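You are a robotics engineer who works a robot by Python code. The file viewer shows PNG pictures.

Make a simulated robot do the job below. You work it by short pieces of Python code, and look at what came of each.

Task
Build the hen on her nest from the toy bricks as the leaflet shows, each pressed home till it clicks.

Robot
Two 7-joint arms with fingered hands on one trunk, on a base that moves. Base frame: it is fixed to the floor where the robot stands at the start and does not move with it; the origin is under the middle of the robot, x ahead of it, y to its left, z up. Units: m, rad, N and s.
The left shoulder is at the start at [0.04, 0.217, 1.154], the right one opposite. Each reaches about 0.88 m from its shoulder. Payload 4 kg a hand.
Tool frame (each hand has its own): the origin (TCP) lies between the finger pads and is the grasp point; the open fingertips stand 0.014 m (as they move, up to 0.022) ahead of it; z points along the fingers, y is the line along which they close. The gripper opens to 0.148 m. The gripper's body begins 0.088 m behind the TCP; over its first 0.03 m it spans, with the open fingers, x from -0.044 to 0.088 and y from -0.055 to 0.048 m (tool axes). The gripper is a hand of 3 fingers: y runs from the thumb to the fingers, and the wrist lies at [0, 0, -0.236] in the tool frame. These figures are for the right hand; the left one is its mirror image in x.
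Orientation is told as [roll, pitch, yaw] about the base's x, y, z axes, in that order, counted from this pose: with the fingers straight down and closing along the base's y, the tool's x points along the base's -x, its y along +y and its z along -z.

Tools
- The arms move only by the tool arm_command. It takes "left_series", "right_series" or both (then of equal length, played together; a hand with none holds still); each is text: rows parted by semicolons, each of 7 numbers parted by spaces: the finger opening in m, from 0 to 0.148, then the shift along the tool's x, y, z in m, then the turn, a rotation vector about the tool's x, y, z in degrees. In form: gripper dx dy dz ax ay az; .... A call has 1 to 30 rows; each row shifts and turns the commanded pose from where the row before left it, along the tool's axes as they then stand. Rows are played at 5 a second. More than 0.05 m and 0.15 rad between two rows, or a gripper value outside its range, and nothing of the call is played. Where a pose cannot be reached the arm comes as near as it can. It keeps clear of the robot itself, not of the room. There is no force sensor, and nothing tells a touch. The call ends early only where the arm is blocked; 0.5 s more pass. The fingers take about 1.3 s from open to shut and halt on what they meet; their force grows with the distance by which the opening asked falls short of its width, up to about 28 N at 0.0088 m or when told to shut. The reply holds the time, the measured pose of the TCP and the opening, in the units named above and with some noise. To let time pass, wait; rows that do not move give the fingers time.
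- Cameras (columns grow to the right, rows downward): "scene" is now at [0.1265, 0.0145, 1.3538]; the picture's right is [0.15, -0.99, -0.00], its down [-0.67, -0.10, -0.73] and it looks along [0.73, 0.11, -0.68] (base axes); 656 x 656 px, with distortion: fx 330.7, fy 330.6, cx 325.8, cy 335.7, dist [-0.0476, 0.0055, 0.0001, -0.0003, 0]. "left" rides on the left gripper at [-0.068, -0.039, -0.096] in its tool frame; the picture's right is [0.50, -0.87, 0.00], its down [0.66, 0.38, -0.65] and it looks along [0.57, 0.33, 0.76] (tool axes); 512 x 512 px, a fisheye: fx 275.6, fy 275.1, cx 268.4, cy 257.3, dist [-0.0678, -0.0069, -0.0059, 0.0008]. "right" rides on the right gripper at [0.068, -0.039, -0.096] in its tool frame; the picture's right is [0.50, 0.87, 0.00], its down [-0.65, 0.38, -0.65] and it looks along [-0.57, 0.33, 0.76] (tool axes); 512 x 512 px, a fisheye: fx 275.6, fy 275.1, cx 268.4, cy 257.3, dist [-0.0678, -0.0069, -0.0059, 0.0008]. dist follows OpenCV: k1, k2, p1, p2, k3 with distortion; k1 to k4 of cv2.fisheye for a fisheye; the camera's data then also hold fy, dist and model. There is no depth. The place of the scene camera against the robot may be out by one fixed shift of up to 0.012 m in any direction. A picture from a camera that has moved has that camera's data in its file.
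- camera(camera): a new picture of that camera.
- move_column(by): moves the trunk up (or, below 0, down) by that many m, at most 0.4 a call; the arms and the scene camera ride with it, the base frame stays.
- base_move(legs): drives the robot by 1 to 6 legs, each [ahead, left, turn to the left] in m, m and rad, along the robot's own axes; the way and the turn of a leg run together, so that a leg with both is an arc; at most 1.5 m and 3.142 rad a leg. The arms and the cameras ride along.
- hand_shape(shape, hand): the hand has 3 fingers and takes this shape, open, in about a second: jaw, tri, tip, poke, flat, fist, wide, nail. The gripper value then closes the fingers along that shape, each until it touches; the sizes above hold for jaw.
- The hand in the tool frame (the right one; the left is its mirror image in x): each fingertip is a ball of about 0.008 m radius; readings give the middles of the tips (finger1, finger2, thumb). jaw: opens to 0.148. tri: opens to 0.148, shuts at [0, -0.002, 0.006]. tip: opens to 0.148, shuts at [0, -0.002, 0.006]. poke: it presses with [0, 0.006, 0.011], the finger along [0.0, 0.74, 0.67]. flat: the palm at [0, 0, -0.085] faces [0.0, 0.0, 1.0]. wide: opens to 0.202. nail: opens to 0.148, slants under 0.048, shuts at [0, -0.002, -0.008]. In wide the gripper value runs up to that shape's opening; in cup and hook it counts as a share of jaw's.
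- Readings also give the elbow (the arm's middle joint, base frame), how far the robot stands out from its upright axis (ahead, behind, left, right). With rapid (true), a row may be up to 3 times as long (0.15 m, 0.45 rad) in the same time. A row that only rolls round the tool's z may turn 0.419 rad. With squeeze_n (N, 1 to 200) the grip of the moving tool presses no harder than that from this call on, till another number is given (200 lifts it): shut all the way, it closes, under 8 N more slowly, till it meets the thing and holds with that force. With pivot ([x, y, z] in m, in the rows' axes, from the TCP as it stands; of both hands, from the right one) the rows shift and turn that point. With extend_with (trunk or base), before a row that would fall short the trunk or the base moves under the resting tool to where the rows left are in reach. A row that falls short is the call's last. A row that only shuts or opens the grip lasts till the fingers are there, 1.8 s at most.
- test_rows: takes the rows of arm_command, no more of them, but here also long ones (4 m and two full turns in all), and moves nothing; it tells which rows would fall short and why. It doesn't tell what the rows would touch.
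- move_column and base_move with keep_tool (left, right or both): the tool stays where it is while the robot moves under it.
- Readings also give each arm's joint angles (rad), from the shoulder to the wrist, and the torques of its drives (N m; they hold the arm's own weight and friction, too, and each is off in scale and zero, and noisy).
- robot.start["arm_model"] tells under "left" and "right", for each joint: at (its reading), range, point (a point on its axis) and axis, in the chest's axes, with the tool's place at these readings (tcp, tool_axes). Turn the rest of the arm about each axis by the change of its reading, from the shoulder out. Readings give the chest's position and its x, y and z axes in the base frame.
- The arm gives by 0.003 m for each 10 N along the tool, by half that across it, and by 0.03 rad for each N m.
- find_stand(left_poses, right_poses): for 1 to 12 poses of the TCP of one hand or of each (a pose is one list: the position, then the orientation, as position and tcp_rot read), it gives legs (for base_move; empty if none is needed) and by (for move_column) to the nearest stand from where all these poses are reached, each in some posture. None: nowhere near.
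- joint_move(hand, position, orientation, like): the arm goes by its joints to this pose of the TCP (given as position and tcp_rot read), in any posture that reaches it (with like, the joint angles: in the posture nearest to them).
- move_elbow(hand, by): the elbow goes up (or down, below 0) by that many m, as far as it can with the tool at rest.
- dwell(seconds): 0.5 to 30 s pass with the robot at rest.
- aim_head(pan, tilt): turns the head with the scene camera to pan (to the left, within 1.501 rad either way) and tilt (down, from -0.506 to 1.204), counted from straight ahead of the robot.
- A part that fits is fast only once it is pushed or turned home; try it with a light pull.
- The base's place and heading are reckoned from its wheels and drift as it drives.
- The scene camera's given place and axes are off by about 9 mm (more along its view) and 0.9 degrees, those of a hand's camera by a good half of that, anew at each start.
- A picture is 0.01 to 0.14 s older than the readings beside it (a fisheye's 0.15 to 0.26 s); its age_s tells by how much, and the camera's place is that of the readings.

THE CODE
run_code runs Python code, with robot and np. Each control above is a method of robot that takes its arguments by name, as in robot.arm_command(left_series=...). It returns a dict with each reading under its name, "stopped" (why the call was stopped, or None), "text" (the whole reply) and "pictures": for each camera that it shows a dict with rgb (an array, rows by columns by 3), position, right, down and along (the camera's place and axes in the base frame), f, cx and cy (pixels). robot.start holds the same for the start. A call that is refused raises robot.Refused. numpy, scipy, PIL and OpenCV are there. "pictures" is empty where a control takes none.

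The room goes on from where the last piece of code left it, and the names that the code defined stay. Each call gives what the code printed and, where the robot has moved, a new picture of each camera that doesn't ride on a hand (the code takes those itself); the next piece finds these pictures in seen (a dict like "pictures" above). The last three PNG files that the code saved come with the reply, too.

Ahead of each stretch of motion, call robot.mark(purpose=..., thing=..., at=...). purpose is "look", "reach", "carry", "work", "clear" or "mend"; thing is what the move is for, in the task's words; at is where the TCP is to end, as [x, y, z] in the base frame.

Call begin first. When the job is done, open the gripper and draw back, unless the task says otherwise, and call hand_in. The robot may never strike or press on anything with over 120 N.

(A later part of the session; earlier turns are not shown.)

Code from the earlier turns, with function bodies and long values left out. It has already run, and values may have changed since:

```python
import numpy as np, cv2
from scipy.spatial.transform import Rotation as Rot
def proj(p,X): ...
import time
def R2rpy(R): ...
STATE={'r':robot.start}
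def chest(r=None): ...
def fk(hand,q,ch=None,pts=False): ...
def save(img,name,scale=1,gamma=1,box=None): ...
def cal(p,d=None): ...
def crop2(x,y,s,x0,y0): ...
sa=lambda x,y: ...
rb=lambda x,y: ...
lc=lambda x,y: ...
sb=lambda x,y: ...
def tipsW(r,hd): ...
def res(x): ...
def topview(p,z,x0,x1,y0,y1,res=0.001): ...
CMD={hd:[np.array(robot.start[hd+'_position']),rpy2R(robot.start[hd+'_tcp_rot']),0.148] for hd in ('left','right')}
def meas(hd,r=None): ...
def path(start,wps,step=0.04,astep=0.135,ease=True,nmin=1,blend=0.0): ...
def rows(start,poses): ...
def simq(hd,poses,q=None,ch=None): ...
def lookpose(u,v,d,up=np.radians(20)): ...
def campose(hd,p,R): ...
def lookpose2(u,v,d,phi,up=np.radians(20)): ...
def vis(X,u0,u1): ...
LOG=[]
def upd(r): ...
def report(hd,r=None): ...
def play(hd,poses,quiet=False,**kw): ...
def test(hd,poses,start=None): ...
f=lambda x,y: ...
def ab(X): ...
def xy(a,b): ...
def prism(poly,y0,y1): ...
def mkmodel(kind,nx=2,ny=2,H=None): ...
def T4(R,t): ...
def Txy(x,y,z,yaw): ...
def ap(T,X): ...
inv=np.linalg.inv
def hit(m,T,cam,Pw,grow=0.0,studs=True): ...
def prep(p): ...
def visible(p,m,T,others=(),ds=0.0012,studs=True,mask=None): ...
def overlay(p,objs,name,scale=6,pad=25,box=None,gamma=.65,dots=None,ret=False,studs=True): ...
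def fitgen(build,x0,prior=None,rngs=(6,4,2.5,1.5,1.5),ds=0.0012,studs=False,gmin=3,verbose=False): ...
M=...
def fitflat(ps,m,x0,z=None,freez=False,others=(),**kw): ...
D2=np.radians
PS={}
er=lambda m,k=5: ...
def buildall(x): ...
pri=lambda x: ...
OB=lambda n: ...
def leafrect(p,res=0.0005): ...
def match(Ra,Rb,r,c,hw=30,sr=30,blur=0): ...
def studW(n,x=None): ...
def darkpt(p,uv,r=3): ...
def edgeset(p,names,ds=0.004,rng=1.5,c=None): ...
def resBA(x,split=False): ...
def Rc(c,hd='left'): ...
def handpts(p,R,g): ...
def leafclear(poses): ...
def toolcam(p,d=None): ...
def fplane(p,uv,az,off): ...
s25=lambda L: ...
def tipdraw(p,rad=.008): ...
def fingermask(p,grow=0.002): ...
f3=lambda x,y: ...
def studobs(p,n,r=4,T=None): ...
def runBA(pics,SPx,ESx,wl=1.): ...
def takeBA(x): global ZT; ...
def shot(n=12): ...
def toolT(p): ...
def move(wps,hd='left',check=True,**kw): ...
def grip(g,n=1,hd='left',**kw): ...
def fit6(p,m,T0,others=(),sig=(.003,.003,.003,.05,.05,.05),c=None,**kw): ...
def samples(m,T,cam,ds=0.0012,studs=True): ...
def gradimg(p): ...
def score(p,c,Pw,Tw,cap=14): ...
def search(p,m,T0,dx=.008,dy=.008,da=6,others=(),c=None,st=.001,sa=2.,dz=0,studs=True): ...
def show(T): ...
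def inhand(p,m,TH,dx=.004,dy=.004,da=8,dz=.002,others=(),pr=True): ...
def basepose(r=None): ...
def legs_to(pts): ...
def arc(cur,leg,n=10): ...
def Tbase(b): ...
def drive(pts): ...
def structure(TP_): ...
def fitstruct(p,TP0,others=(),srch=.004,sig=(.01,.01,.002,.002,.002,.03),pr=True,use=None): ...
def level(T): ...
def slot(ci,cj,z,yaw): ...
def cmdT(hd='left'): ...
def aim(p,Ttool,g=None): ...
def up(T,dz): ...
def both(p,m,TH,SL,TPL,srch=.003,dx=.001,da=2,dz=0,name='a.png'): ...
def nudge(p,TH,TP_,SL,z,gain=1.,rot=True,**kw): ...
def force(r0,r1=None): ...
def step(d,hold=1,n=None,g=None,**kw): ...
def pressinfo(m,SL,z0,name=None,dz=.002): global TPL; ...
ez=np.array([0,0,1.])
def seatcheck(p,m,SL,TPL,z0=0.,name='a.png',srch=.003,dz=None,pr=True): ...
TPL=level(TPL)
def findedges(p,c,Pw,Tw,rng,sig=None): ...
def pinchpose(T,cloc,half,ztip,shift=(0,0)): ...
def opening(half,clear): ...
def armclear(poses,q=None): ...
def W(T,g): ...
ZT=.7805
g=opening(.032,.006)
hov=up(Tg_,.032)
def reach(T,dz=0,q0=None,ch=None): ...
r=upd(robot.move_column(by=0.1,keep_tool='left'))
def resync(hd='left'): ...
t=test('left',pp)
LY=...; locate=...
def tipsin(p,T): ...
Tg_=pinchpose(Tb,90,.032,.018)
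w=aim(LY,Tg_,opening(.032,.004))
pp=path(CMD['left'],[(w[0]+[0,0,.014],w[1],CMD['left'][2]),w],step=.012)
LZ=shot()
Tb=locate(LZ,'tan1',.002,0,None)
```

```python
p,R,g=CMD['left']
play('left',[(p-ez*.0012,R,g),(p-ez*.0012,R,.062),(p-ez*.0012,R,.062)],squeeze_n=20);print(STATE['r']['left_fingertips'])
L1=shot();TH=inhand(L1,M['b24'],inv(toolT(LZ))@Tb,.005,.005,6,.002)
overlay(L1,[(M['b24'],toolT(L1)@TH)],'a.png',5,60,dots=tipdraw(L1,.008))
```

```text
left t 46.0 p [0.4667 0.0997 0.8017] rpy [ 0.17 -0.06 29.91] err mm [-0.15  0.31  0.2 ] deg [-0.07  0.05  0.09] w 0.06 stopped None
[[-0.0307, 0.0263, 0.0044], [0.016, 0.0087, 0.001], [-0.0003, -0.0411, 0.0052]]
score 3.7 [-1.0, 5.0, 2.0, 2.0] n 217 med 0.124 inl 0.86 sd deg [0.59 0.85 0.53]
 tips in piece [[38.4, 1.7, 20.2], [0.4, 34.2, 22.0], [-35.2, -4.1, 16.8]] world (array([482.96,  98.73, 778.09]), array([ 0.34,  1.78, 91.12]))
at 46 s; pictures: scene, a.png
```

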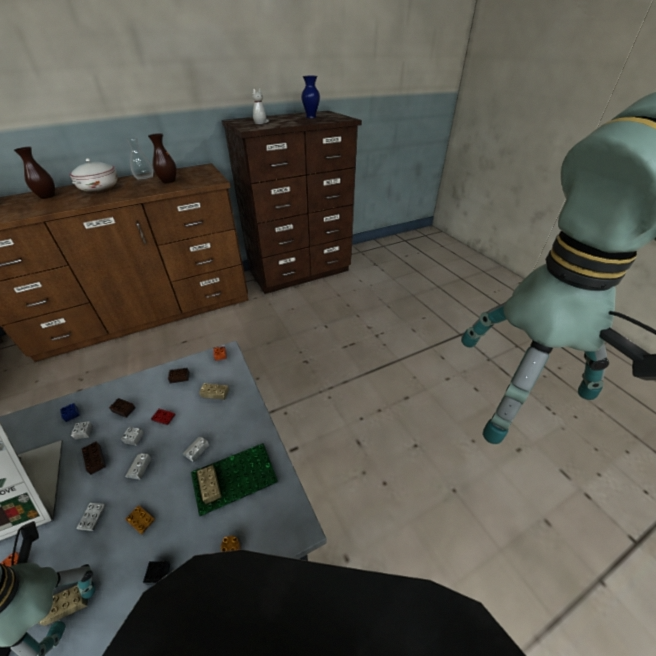

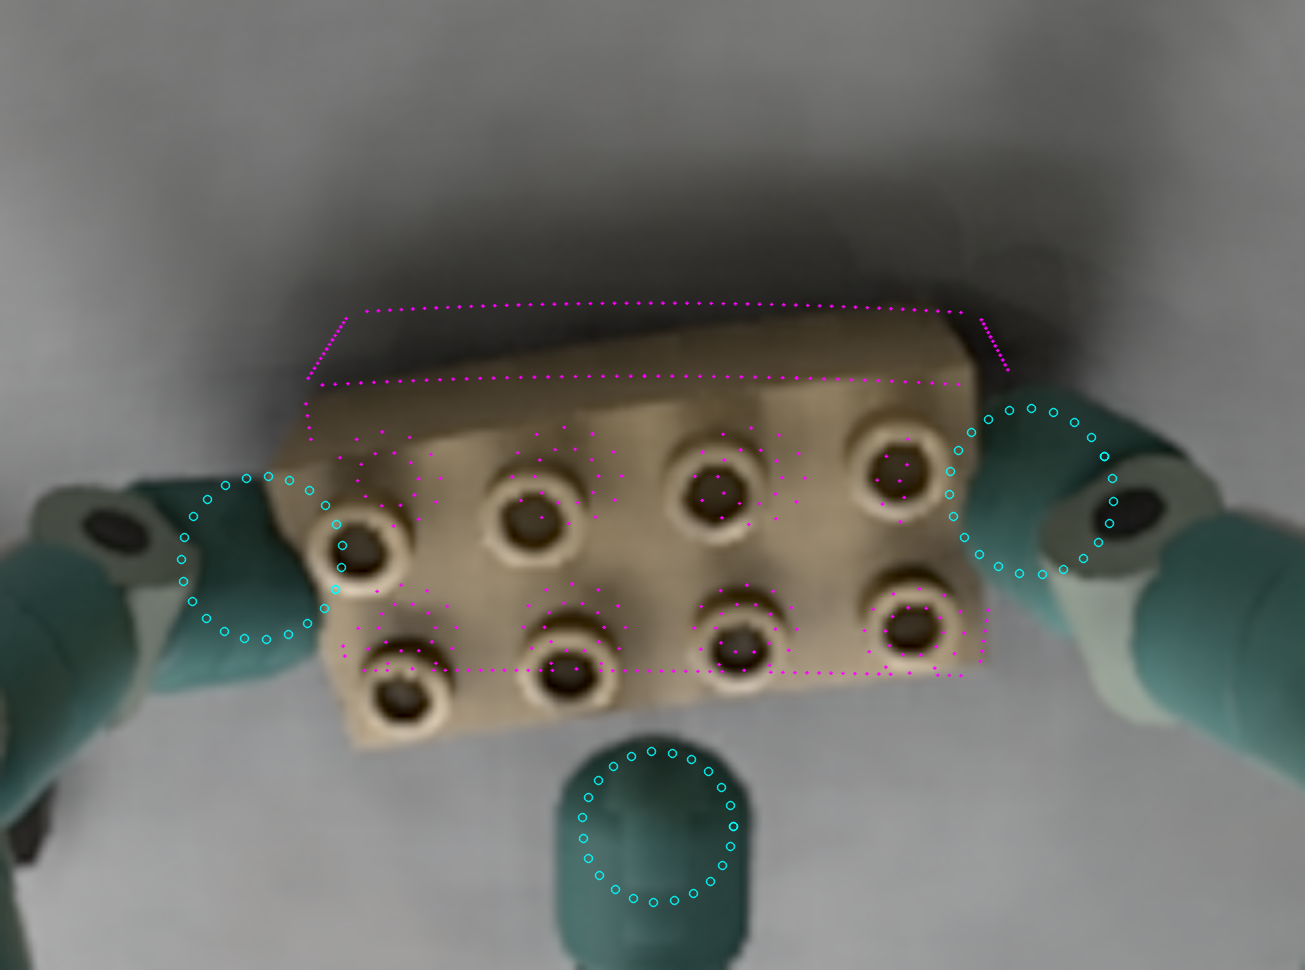

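```python
def gradimg2(p,s):
    k='g%.1f'%s
    if k not in p:
        a=cv2.GaussianBlur(prep(p),(0,0),s);gx=cv2.Sobel(a,cv2.CV_32F,1,0,ksize=3)/8*s**.7;gy=cv2.Sobel(a,cv2.CV_32F,0,1,ksize=3)/8*s**.7
        p[k]=np.dstack([(gx*gx).sum(2),(gx*gy).sum(2),(gy*gy).sum(2)])
    return p[k]
def scoreN(p,c,P,Tg,Rs,ts,s,cap=14):
    Pw=np.einsum('nij,kj->nki',Rs,P)+ts[:,None];Tw=np.einsum('nij,kj->nki',Rs,Tg);n,k=Pw.shape[:2]
    uv=proj(c,Pw.reshape(-1,3));t=proj(c,(Pw+Tw*1e-4).reshape(-1,3))-uv;t/=np.linalg.norm(t,axis=1)[:,None]+1e-12
    U=uv.reshape(n,k,2).astype(np.float32);G=cv2.remap(gradimg2(p,s),U[...,0],U[...,1],cv2.INTER_LINEAR).reshape(-1,3)
    gn=np.sqrt(np.maximum(G[:,0]*t[:,1]**2-2*G[:,1]*t[:,0]*t[:,1]+G[:,2]*t[:,0]**2,0));gt=np.sqrt(np.maximum(G[:,0]*t[:,0]**2+2*G[:,1]*t[:,0]*t[:,1]+G[:,2]*t[:,1]**2,0))
    return np.clip(gn-.7*gt,-cap/2,cap).reshape(n,k).mean(1)
RNG=np.random.default_rng(0)
def cem(p,m,T0,sig,others=(),N=700,starts=5):
    c=cal(p);ctr=np.array([0,0,m['H']*.8]);P,Tg,K=visible(p,m,T0,others,.0022);sig=np.array(sig)
    def RT_(X):
        R=Rot.from_rotvec(X[:,3:]).as_matrix();t=X[:,:3]+ctr-R@ctr;return T0[:3,:3]@R,ap(T0,t)
    pen=lambda X:.06*((X/sig)**2).sum(1)
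    X=RNG.normal(size=(N*6,6))*sig;sc=np.concatenate([scoreN(p,c,P,Tg,*RT_(x),2.)-pen(x) for x in np.split(X,6)]);res=[]
    for i in np.argsort(-sc)[:starts]:
        mu=X[i];C=np.diag((sig*.45)**2)
        for s in (2.,2.,1.4,1.4,1.,1.,1.):
            Y=RNG.multivariate_normal(mu,C,N//2);Y[0]=mu;v=scoreN(p,c,P,Tg,*RT_(Y),s)-pen(Y);E=Y[np.argsort(-v)[:25]];C=.75*np.cov(E.T)*1.5+.25*C*.5;mu=E[:8].mean(0)
        res.append((scoreN(p,c,P,Tg,*RT_(mu[None]),1.)[0]-pen(mu[None])[0],mu))
    s,mu=max(res,key=lambda r:r[0]);R,t=RT_(mu[None]);return s,T4(R[0],t[0])
def inhand(p,m,TH,wide=True,others=(),pr=True):
    Tt=toolT(p);T=Tt@TH
    s,T=cem(p,m,T,[.005,.005,.003,.08,.08,.1] if wide else [.001,.001,.001,.02,.02,.02],others,starts=5 if wide else 1,N=700 if wide else 300)
    T,x,info=fit6(p,m,T,others,rngs=(2.5,1.8,1.2,1.2));TH=inv(Tt)@T
    if pr:print('score %.1f'%s,'n',info['n'],'med',info['med'],'inl',info['inl'],'sd deg',np.degrees(info['sd'][3:]).round(2),'\n tips in piece',tipsin(p,T),'world',show(T))
    return TH
t0=time.time();TH=inhand(L1,M['b24'],inv(toolT(LZ))@Tb);print(time.time()-t0)
overlay(L1,[(M['b24'],toolT(L1)@TH)],'a.png',5,60,dots=tipdraw(L1,.008))
```

```text
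score 10.1 n 329 med 0.151 inl 0.93 sd deg [0.24 0.35 0.19] 
 tips in piece [[36.1, -6.0, 16.2], [3.3, 31.8, 17.6], [-37.7, -1.0, 15.5]] world (array([479.77, 101.18, 780.89]), array([ 3.2 , -0.57, 99.52]))
3.4679839611053467
at 46 s; pictures: a.png
```

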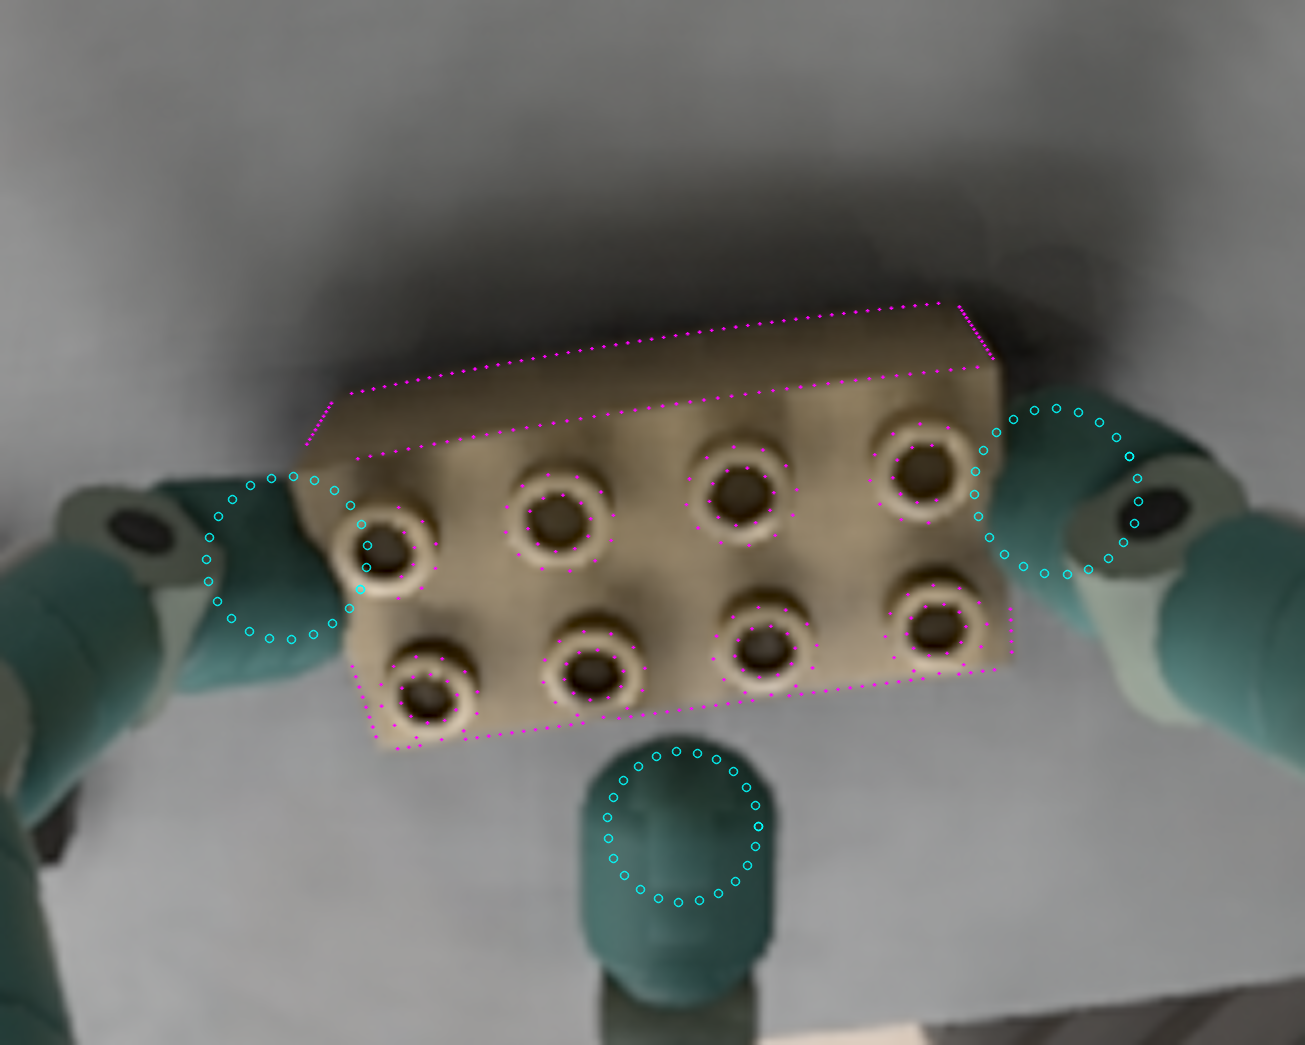

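```python
SL=slot(3.5,2.5,0,180)   # the piece's +y (third finger side) is to point along the plate's +x
SL=slot(3.5,2.5,0,-90)
Tt=up(TPL@SL,.030)@Txy(0,0,0,0);Tt=Tt@Txy(0,.003,0,0)@inv(TH)
print(show(Tt),np.degrees(R2rpy(Tt[:3,:3])))
p,R,g=CMD['left']
robot.mark(purpose='carry',thing='tan 2x4 brick',at=list(map(float,(TPL@SL@inv(TH))[:3,3])))
pp=path(CMD['left'],[(p+[.006,0,.035],R,g),(Tt[:3,3]+[-.01,.02,.018],Tt[:3,:3],g),W(Tt,g)],blend=1.);pp+=[pp[-1]]
t=test('left',pp);print(len(pp),t,leafclear(pp).min())
if 'every row' in t:
    play('left',pp);print(STATE['r']['left_joint angles'],STATE['r']['left_fingertips'])
    def both(p,m,TH,SL,TPL,wide=False,srch=.003,name='a.png'):
        TH=inhand(p,m,TH,wide,structure(TPL));Tw=toolT(p)@TH
        TP_=fitstruct(p,level(TPL),[(m,Tw)],srch)
        rel=inv(TP_@SL)@Tw;print('piece in its slot: mm, deg',show(rel))
        if name:overlay(p,[(m,Tw)]+structure(TP_),name,5,12)
        return TH,level(TP_),rel
    L2=shot();TH,TPL,rel=both(L2,M['b24'],TH,SL,TPL,True,.005)
```

```text
(array([ 614.91, -195.4 ,  835.99]), array([-178.53,    2.94,  -63.31])) [ -1.4712  -2.9382 116.6893]
16 every row is in reach 0.11777032979124946
left t 49.9 p [ 0.6146 -0.1954  0.8362] rpy [ -1.38  -2.92 116.54] err mm [-0.31  0.    0.21] deg [-0.06  0.08 -0.14] w 0.0639 stopped None
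[0.927, 0.799, -1.311, 1.983, -2.693, 1.95, 1.433] [[-0.0372, 0.0228, 0.0066], [0.0264, 0.0143, 0.0037], [0.0002, -0.041, 0.0057]]
score 11.8 n 316 med 0.161 inl 0.97 sd deg [0.21 0.34 0.17] 
 tips in piece [[36.8, -1.9, 16.5], [-1.8, 49.3, 19.6], [-37.2, -0.5, 16.0]] world (array([ 614.78, -175.24,  814.4 ]), array([ -4.21,   0.9 , 177.12]))
plate (array([ 615.39, -196.05,  785.28]), array([  0.03,  -0.02, -83.63])) n 973 med 0.129 inl 0.92
piece in its slot: mm, deg (array([-1.71, -4.73, 29.12]), array([-4.23,  0.87, -9.25]))
at 50 s; pictures: scene, a.png
```

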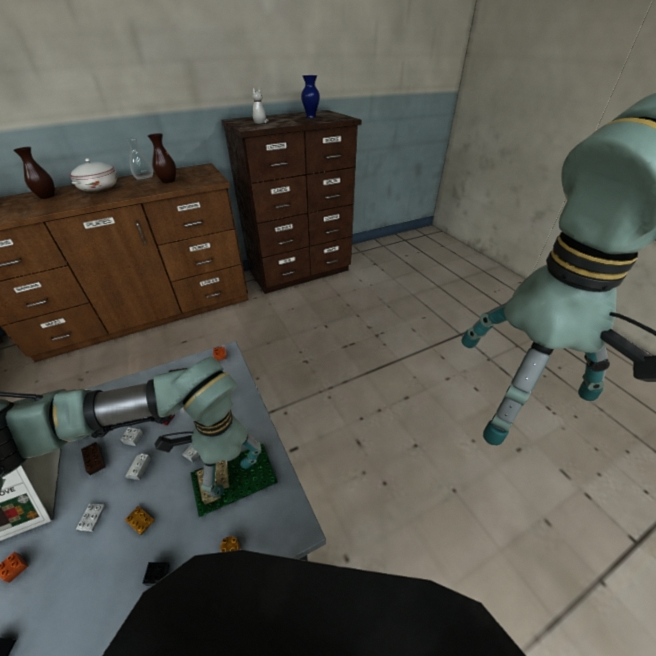

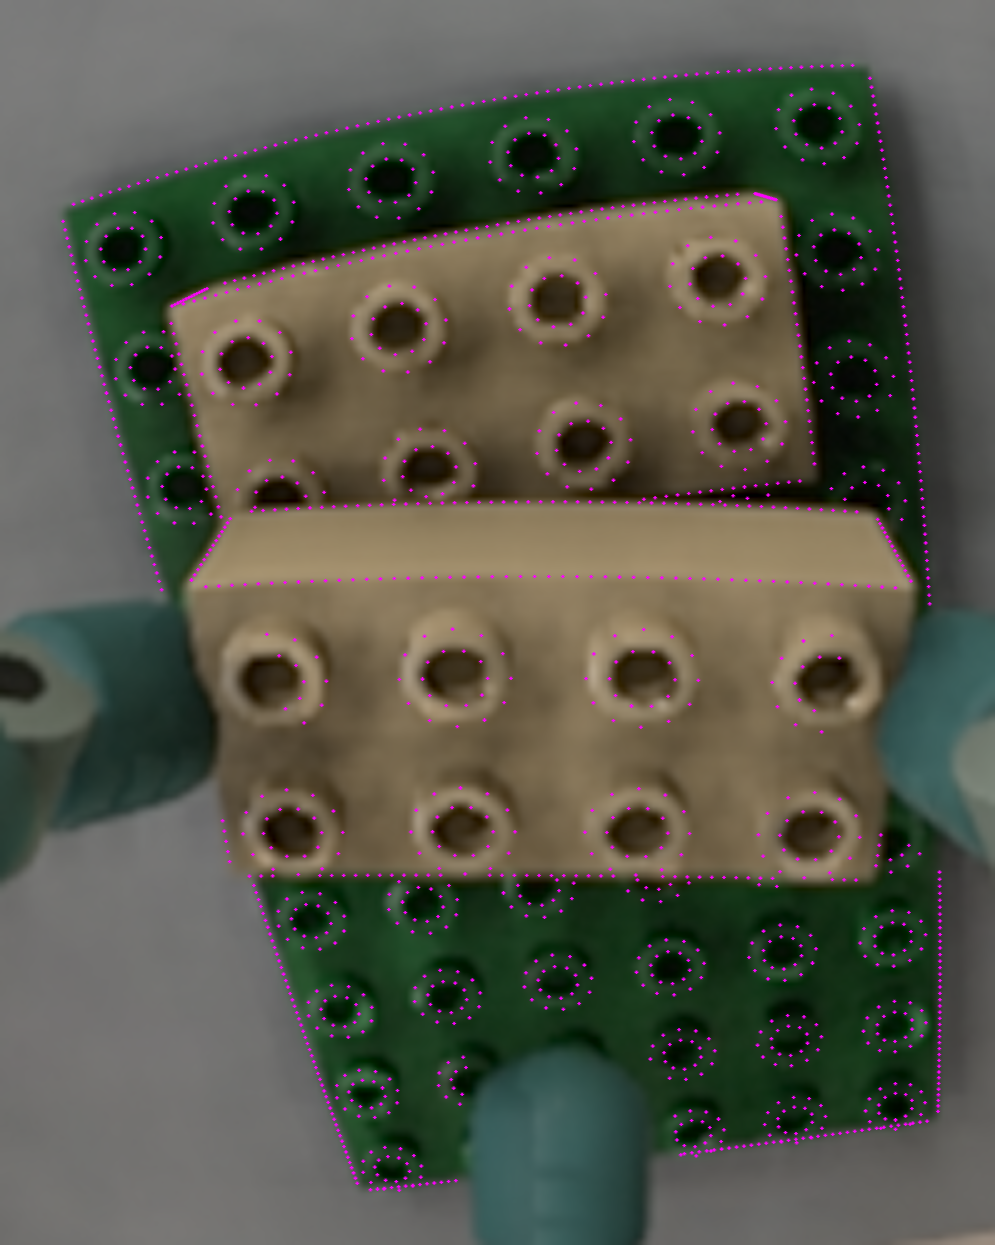

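```python
p,R,g=CMD['left']
play('left',[(p,R,.053)]*3,squeeze_n=25);print(STATE['r']['left_fingertips'])
L3=shot();TH,TPL,rel=both(L3,M['b24'],TH,SL,TPL,True,0)
r=robot.camera(camera='left');print(r['pictures']['left']['position'],L3['position'])
```

```text
left t 51.4 p [ 0.6146 -0.1952  0.8363] rpy [ -1.38  -2.92 116.54] err mm [-0.31  0.2   0.31] deg [-0.06  0.08 -0.14] w 0.0591 stopped None
[[-0.0372, 0.0228, 0.0066], [0.0117, 0.0071, -0.0017], [-0.0001, -0.0406, 0.0059]]
score 12.3 n 316 med 0.146 inl 0.98 sd deg [0.2  0.32 0.17] 
 tips in piece [[37.1, -1.8, 16.2], [-0.8, 32.9, 24.4], [-36.4, -0.7, 15.7]] world (array([ 614.99, -175.09,  814.71]), array([ -4.03,   0.72, 176.95]))
plate (array([ 615.42, -195.95,  785.32]), array([  0.03,  -0.01, -83.62])) n 910 med 0.134 inl 0.91
piece in its slot: mm, deg (array([-1.9 , -4.77, 29.39]), array([-4.03,  0.69, -9.43]))
[ 0.6201 -0.1228  0.9357] [ 0.6201 -0.1228  0.9357]
at 51 s; pictures: scene, a.png
```

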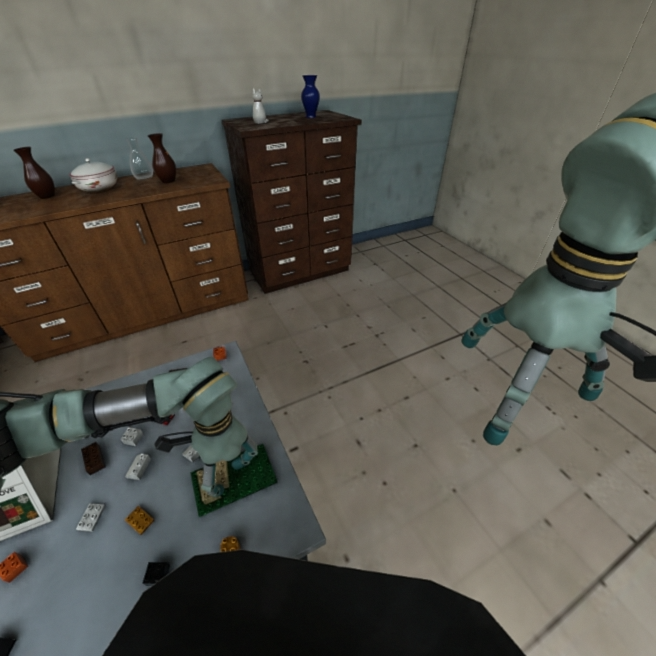

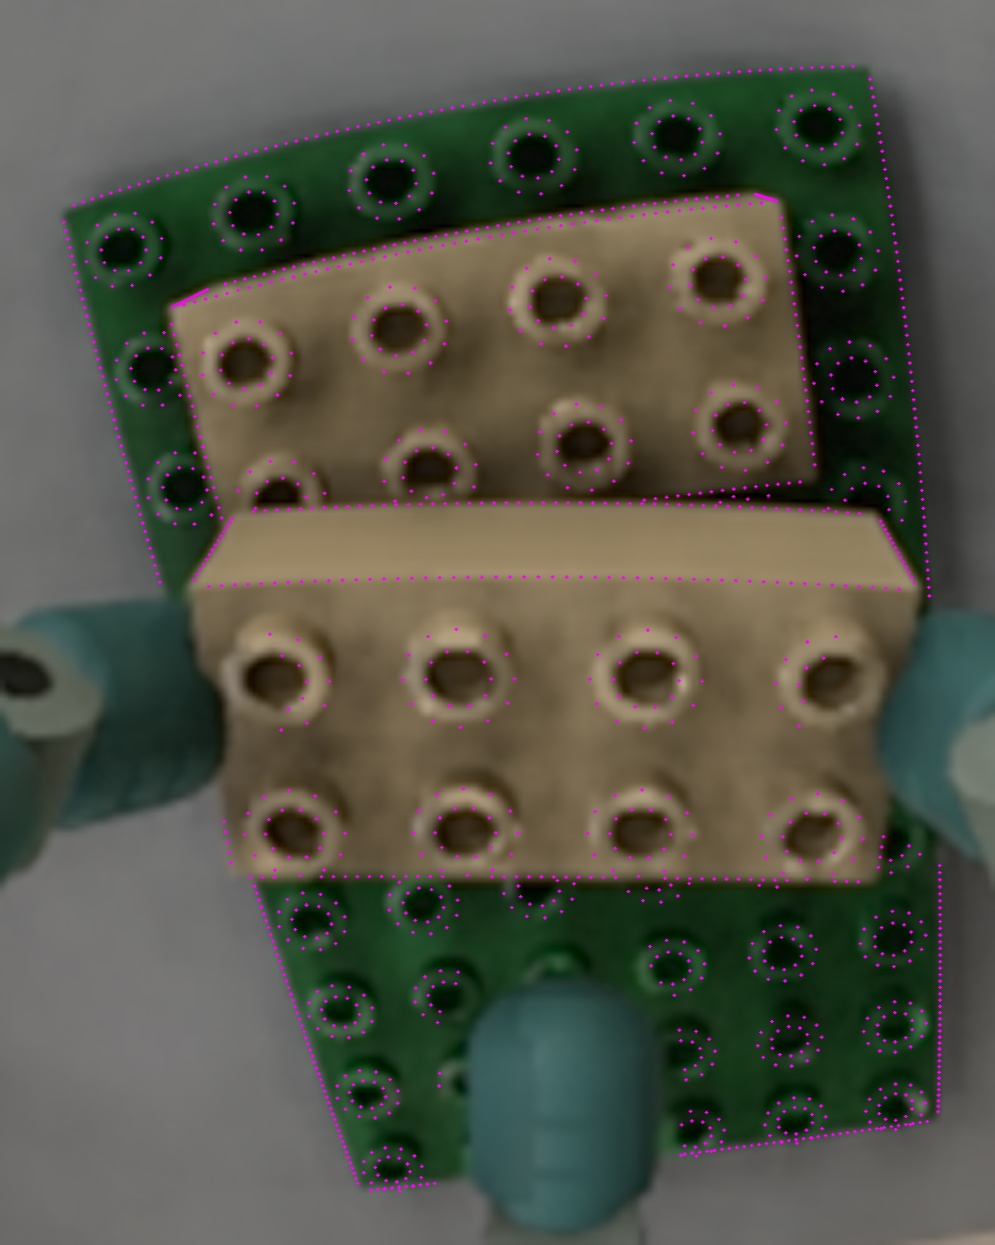

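```python
def at(p,TH,TP_,SL,z,off=(0,0)): return aim(p,level(TP_)@SL@Txy(off[0],off[1],z,0)@inv(TH))
pp=path(CMD['left'],[at(L3,TH,TPL,SL,.028,(0,.003))],astep=.07,step=.005)
pp+=path(pp[-1],[at(L3,TH,TPL,SL,.007,(0,.002))],step=.009,ease=False);pp+=[pp[-1]]*2
print(len(pp),test('left',pp));play('left',pp)
L4=shot();TH,TPL,rel=both(L4,M['b24'],TH,SL,TPL)
```

```text
10 every row is in reach
left t 53.8 p [ 0.617  -0.2013  0.8158] rpy [  1.49   0.4  125.82] err mm [-0.3  -0.75  0.8 ] deg [-0.36  0.16 -0.21] w 0.0581 stopped None
score 12.1 n 294 med 0.14 inl 0.91 sd deg [0.26 0.33 0.2 ] 
 tips in piece [[37.1, -0.9, 17.0], [-0.7, 31.0, 23.3], [-37.2, -1.1, 15.4]] world (array([ 613.53, -183.51,  795.58]), array([   1.19,   -0.21, -173.15]))
plate (array([ 616.13, -195.88,  786.16]), array([  0.04,  -0.02, -83.61])) n 1002 med 0.15 inl 0.9
piece in its slot: mm, deg (array([1.2 , 3.42, 9.42]), array([ 1.17, -0.26,  0.46]))
at 54 s; pictures: scene, a.png
```

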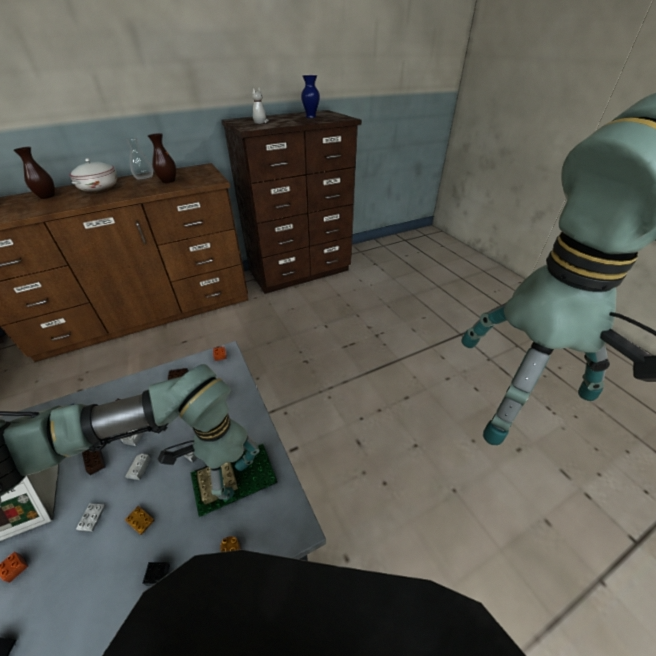

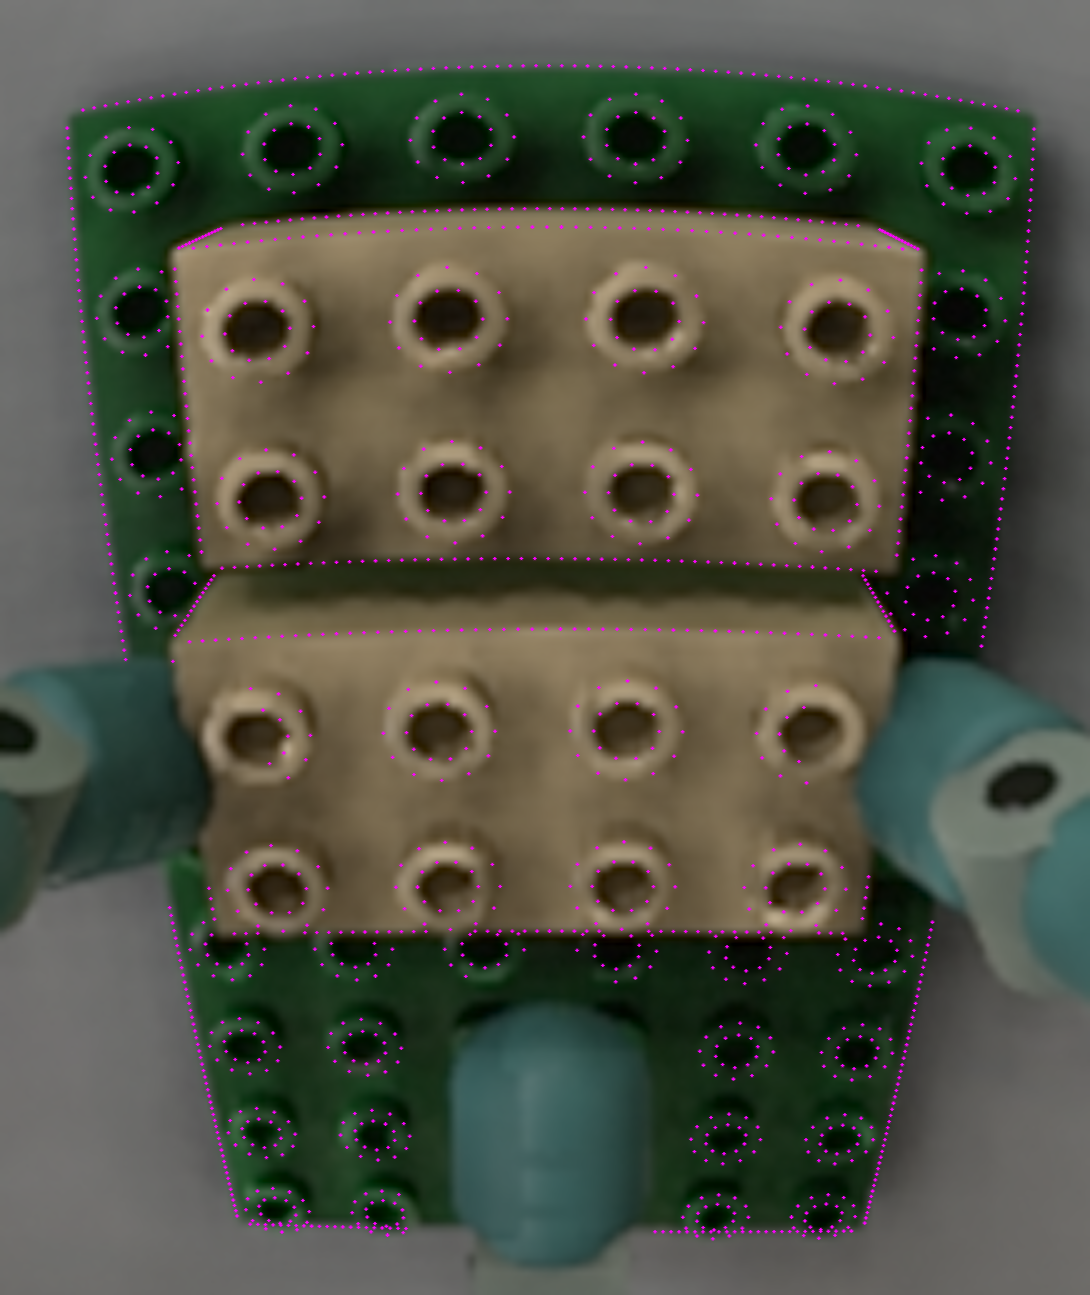

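```python
print(STATE['r']['left_fingertips'])
pp=path(CMD['left'],[at(L4,TH,TPL,SL,.0052,(0,.0003))],step=.003,ease=False);pp+=[pp[-1]]*2
play('left',pp);print(STATE['r']['left_fingertips'])
L5=shot();TH,TPL,rel=both(L5,M['b24'],TH,SL,TPL)
```

```text
[[-0.036, 0.0244, 0.0054], [0.0102, 0.007, -0.0015], [-0.0001, -0.0406, 0.0059]]
left t 54.7 p [ 0.6175 -0.1978  0.8105] rpy [  0.57  -0.4  125.54] err mm [-0.48  0.01  0.09] deg [-0.38 -0.03 -0.03] w 0.0582 stopped None
[[-0.036, 0.0244, 0.0054], [0.012, 0.0063, -0.0014], [-0.0001, -0.0406, 0.0059]]
score 12.5 n 253 med 0.114 inl 0.99 sd deg [0.32 0.36 0.2 ] 
 tips in piece [[37.1, -1.1, 16.9], [-2.0, 32.2, 23.3], [-37.2, -0.9, 15.2]] world (array([ 614.3 , -179.84,  789.33]), array([  -0.57,    0.34, -173.18]))
plate (array([ 615.65, -195.5 ,  785.04]), array([  0.05,   0.07, -83.56])) n 1019 med 0.141 inl 0.91
piece in its slot: mm, deg (array([-0.41,  0.28,  4.27]), array([-0.5 ,  0.29,  0.38]))
at 55 s; pictures: scene, a.png
```

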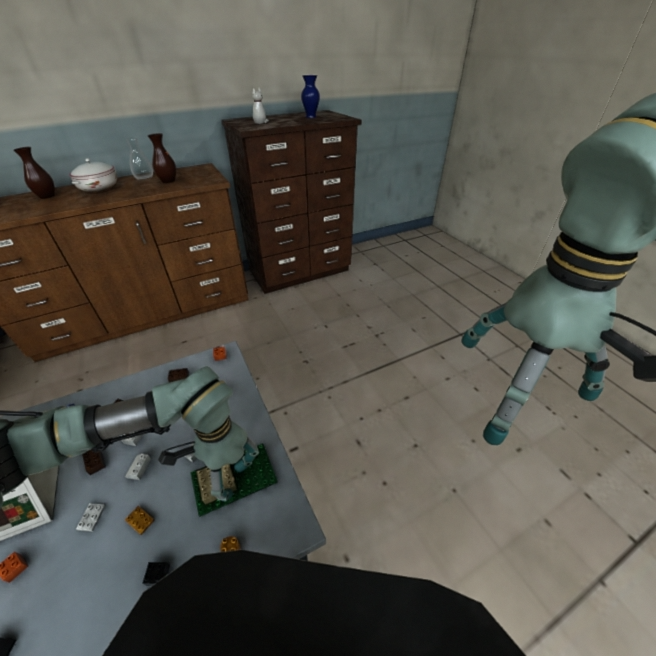

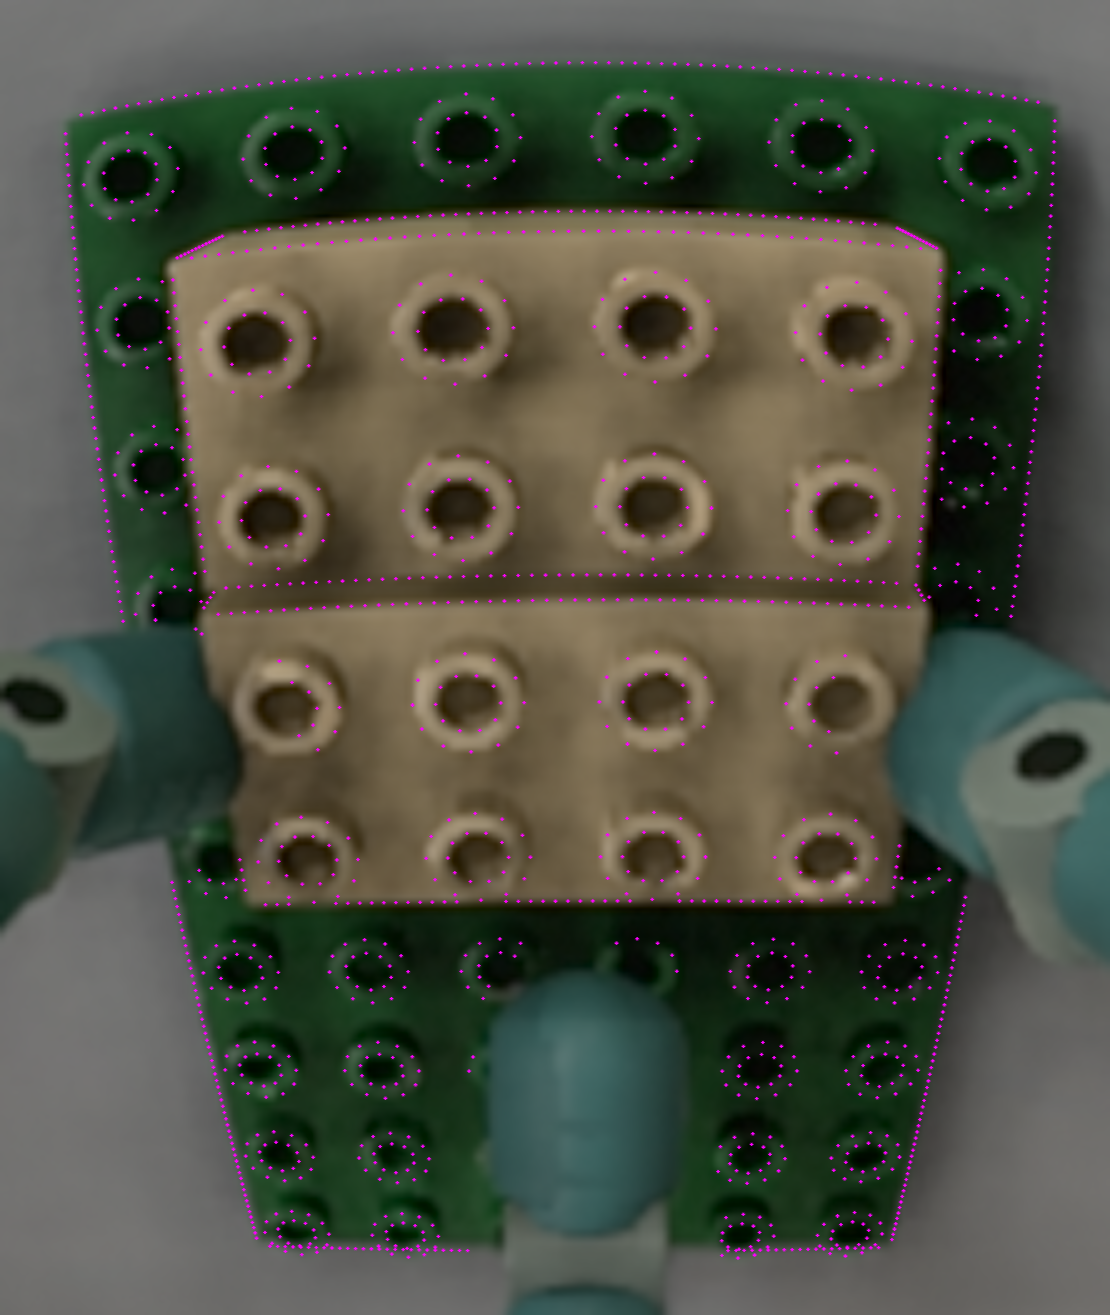

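```python
from scipy.optimize import nnls
byt={r['time']:r for r in LOG}
DD={24.0:(-4.99,.52,.23,.2,-.15,-.13),25.3:(-3.49,-1.08,4.33,-.24,-.43,-.15),26.0:(-4.29,.52,7.93,-.38,-.62,-.1),30.0:(-4,1.61,-.67,.3,-.09,-.02),34.1:(-3.33,-.15,1.63,.14,-.07,-.08),
32.0:(-3.6,-1.69,7.83,-.1,-.32,-.14),32.8:(-4.8,-5.29,14.33,-.33,-.49,-.19),35.6:(-3.68,.49,6.93,.21,-.16,.21),36.4:(-4.21,-.2,10.73,.07,-.27,-.08)}
def jac(r):
    p,R,PP,AX=fk('left',r['left_joint angles'],chest(r),True);return np.r_[np.cross(AX,p-PP).T,AX.T]
A_=[];b_=[];wt=np.array([1000,1000,1000,400,400,400])
for t0_,t1 in ((24.,25.3),(24.,26.),(30.,32.),(30.,32.8),(34.1,35.6),(34.1,36.4),(34.1,32.8),(30.,36.4)):
    d=np.array(DD[t1])-DD[t0_];d=np.r_[d[:3]/1000,D2(d[3:])];dt=np.array(byt[t1]['left_joint torques'])-byt[t0_]['left_joint torques'];print(dt.round(2))
    A_.append(-jac(byt[t1])*dt*wt[:,None]);b_.append(d*wt)
A_=np.vstack(A_);b_=np.concatenate(b_);c0=np.array([.002,.002,.003,.003,.01,.01,.01])
cj=nnls(np.r_[A_,np.diag(1/c0)],np.r_[b_,np.ones(7)])[0];print(cj,(A_@cj-b_).reshape(-1,6).round(1))
def give(r=None):
    J=jac(r or STATE['r']);return J@np.diag(cj)@J.T@np.array([0,0,1,0,0,0.])
for r in (byt[36.4],STATE['r']): v=give(r)*30;print((v[:3]*1000).round(1),np.degrees(v[3:]).round(2))
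```

```text
[-4.07  0.9  -1.92 -0.18  0.35 -0.16  0.04]
[-6.51 -0.29 -4.07 -1.49  0.23 -0.63  0.02]
[-5.88  2.6  -5.   -1.35 -0.25  0.33  0.01]
[-11.29   2.05  -9.15  -2.33  -0.37   0.54   0.01]
[-5.94 -1.82 -4.   -1.78 -0.78 -1.43  0.  ]
[-9.19 -1.74 -6.94 -2.15 -1.15 -1.55  0.05]
[-11.98   0.49  -9.18  -2.61  -0.51   0.47   0.04]
[-8.5  -0.18 -6.91 -1.87 -1.01 -1.48  0.02]
[0.0017 0.0019 0.0005 0.003  0.0128 0.0032 0.0019] [[ 1.4 -0.5 -1.7  1.  -2.2 -0.3]
 [ 2.6 -2.  -3.3  1.2 -1.9 -0.9]
 [ 0.5 -1.1 -4.3 -1.4 -1.  -2.4]
 [ 3.9  0.8 -6.9 -2.5 -3.1 -2.8]
 [-0.1 -0.6 -1.  -1.5  1.2 -1.9]
 [ 0.9 -1.1 -2.5 -2.   1.6 -0.2]
 [ 4.7  0.1 -4.1 -3.3 -2.9 -2.5]
 [ 0.1 -0.4 -5.3 -1.2  1.4 -0.5]]
[ 4.3 -3.1  7.2] [-0.7  -1.06 -0.24]
[ 5.1 -6.3  9.6] [-1.03 -1.   -0.49]
at 55 s; pictures: none, as the robot has not moved
```

```python
RF=STATE['r'];CP=np.array([0,.2,-1.])
robot.mark(purpose='work',thing='tan 2x4 brick',at=list(map(float,meas('left')[0]-[0,0,.004])))
p,R,g=CMD['left'];d0=-(TPL@SL)[:3,:2]@rel[:2,3]*.7
pp=[(p+d0-ez*.0015,R,g)]+[(p+d0-ez*.0015+CP*s,R,g) for s in (.003,.007,.011,.011)]
play('left',pp);print(force(RF).round(1),STATE['r']['left_fingertips'])
L6=shot();TH,TPL,rel=both(L6,M['b24'],TH,SL,TPL,True)
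```

```text
left t 56.4 p [ 0.6192 -0.1957  0.8073] rpy [  0.11  -0.57 125.02] err mm [ 1.53 -0.25  9.39] deg [ 0.02 -0.31 -0.55] w 0.058 stopped None
[ 1.2  4.9 20.8] [[-0.0339, 0.0268, 0.0055], [0.0111, 0.0069, -0.0009], [0.0002, -0.0392, 0.0051]]
score 12.8 n 248 med 0.111 inl 0.96 sd deg [0.34 0.37 0.22] 
 tips in piece [[37.1, 0.9, 14.5], [-2.1, 30.7, 20.3], [-37.2, -1.0, 13.9]] world (array([ 613.72, -179.  ,  787.72]), array([  -0.52,    0.43, -173.72]))
plate (array([ 615.3 , -195.02,  784.79]), array([  0.04,  -0.01, -84.06])) n 1017 med 0.156 inl 0.91
piece in its slot: mm, deg (array([-0.09, -0.1 ,  2.94]), array([-0.53,  0.39,  0.34]))
at 56 s; pictures: scene, a.png
```

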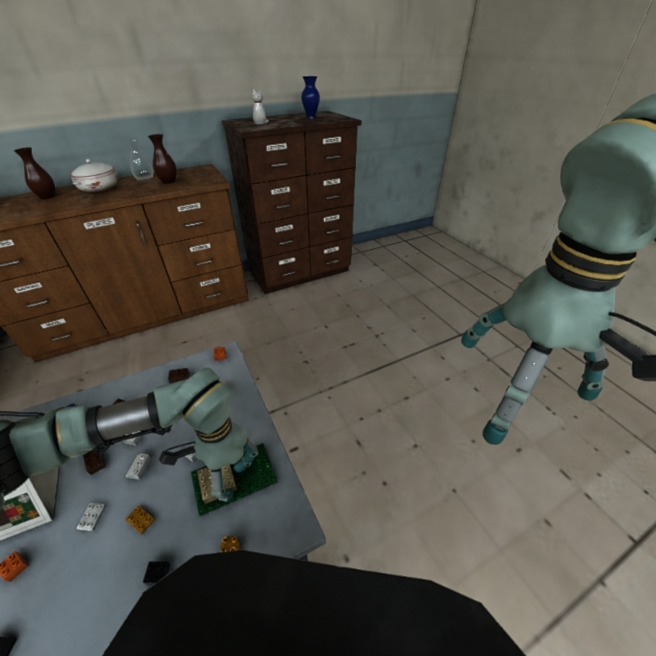

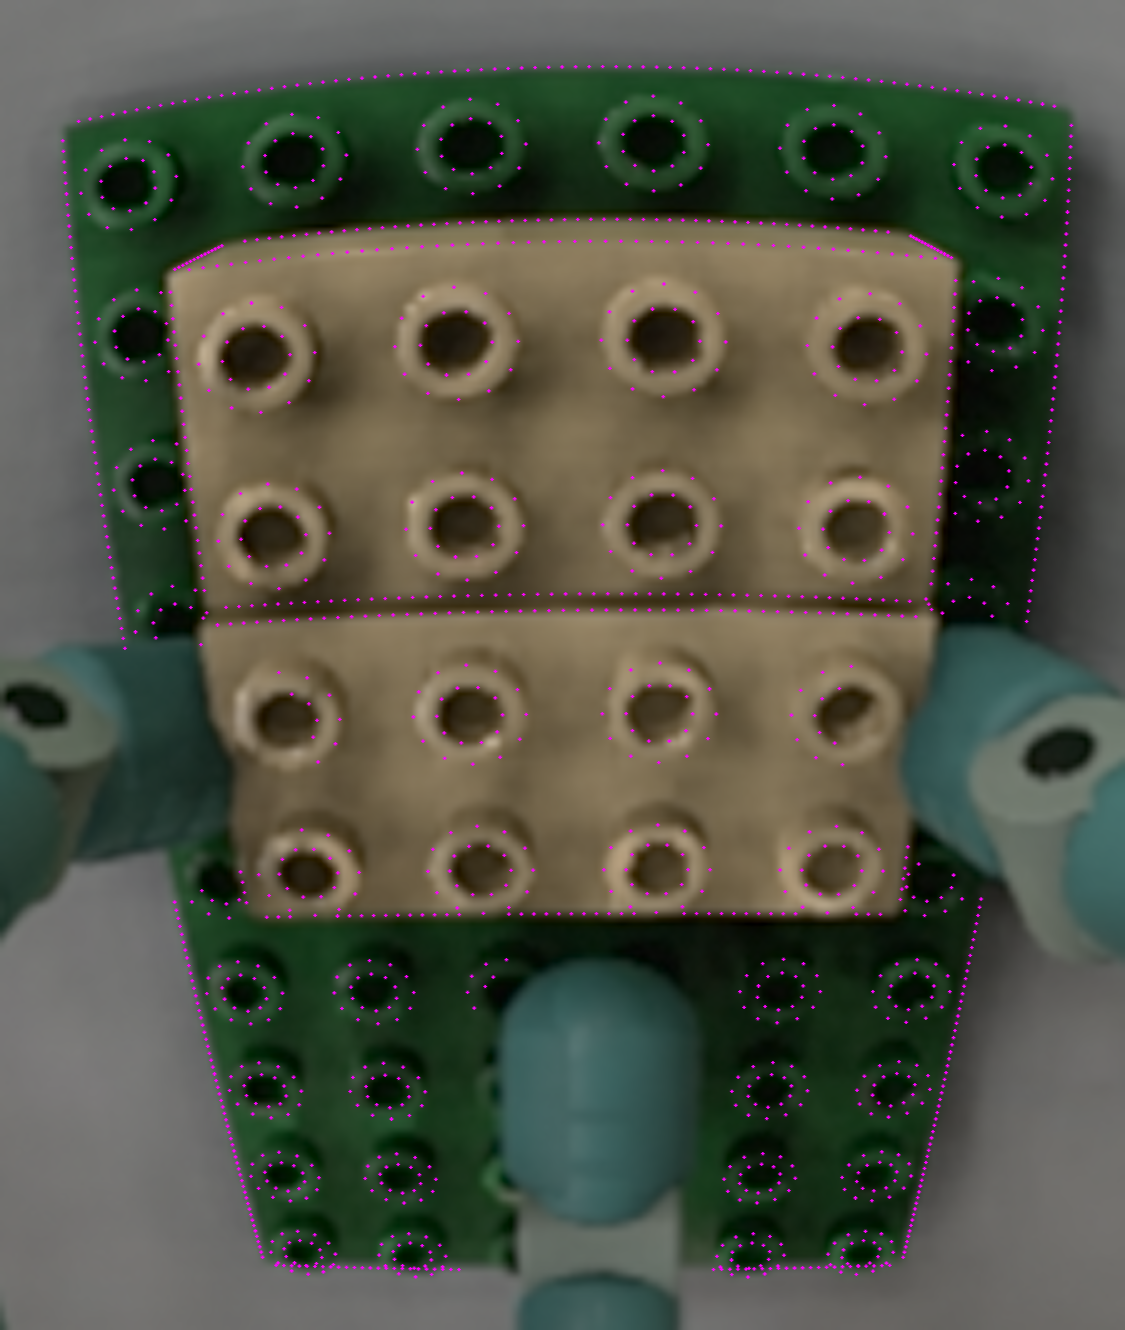

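```python
p,R,g=CMD['left'];CP=np.array([0,.1,-1.])
play('left',[(p+CP*s,R,g) for s in (.005,.009,.009)]);print(force(RF).round(1),STATE['r']['left_fingertips'])
L7=shot();TH,TPL,rel=both(L7,M['b24'],TH,SL,TPL,True)
```

```text
left t 57.2 p [ 0.6197 -0.1964  0.8037] rpy [ -0.23  -0.63 125.02] err mm [ 2.03 -1.85 14.79] deg [ 0.27 -0.56 -0.56] w 0.0587 stopped None
[ 1.9  7.8 34.7] [[-0.0332, 0.0279, 0.0038], [0.0115, 0.0064, -0.0006], [0.0003, -0.0365, 0.0043]]
score 12.6 n 230 med 0.121 inl 0.98 sd deg [0.35 0.35 0.23] 
 tips in piece [[36.8, 0.5, 12.6], [-3.3, 29.5, 18.6], [-35.8, -0.5, 12.9]] world (array([ 613.82, -180.18,  787.83]), array([  -3.  ,   -0.85, -173.31]))
plate (array([ 615.63, -196.09,  786.27]), array([  0.04,   0.03, -83.69])) n 1016 med 0.142 inl 0.93
piece in its slot: mm, deg (array([ 0.05, -0.01,  1.55]), array([-2.97, -0.89,  0.38]))
at 57 s; pictures: scene, a.png
```

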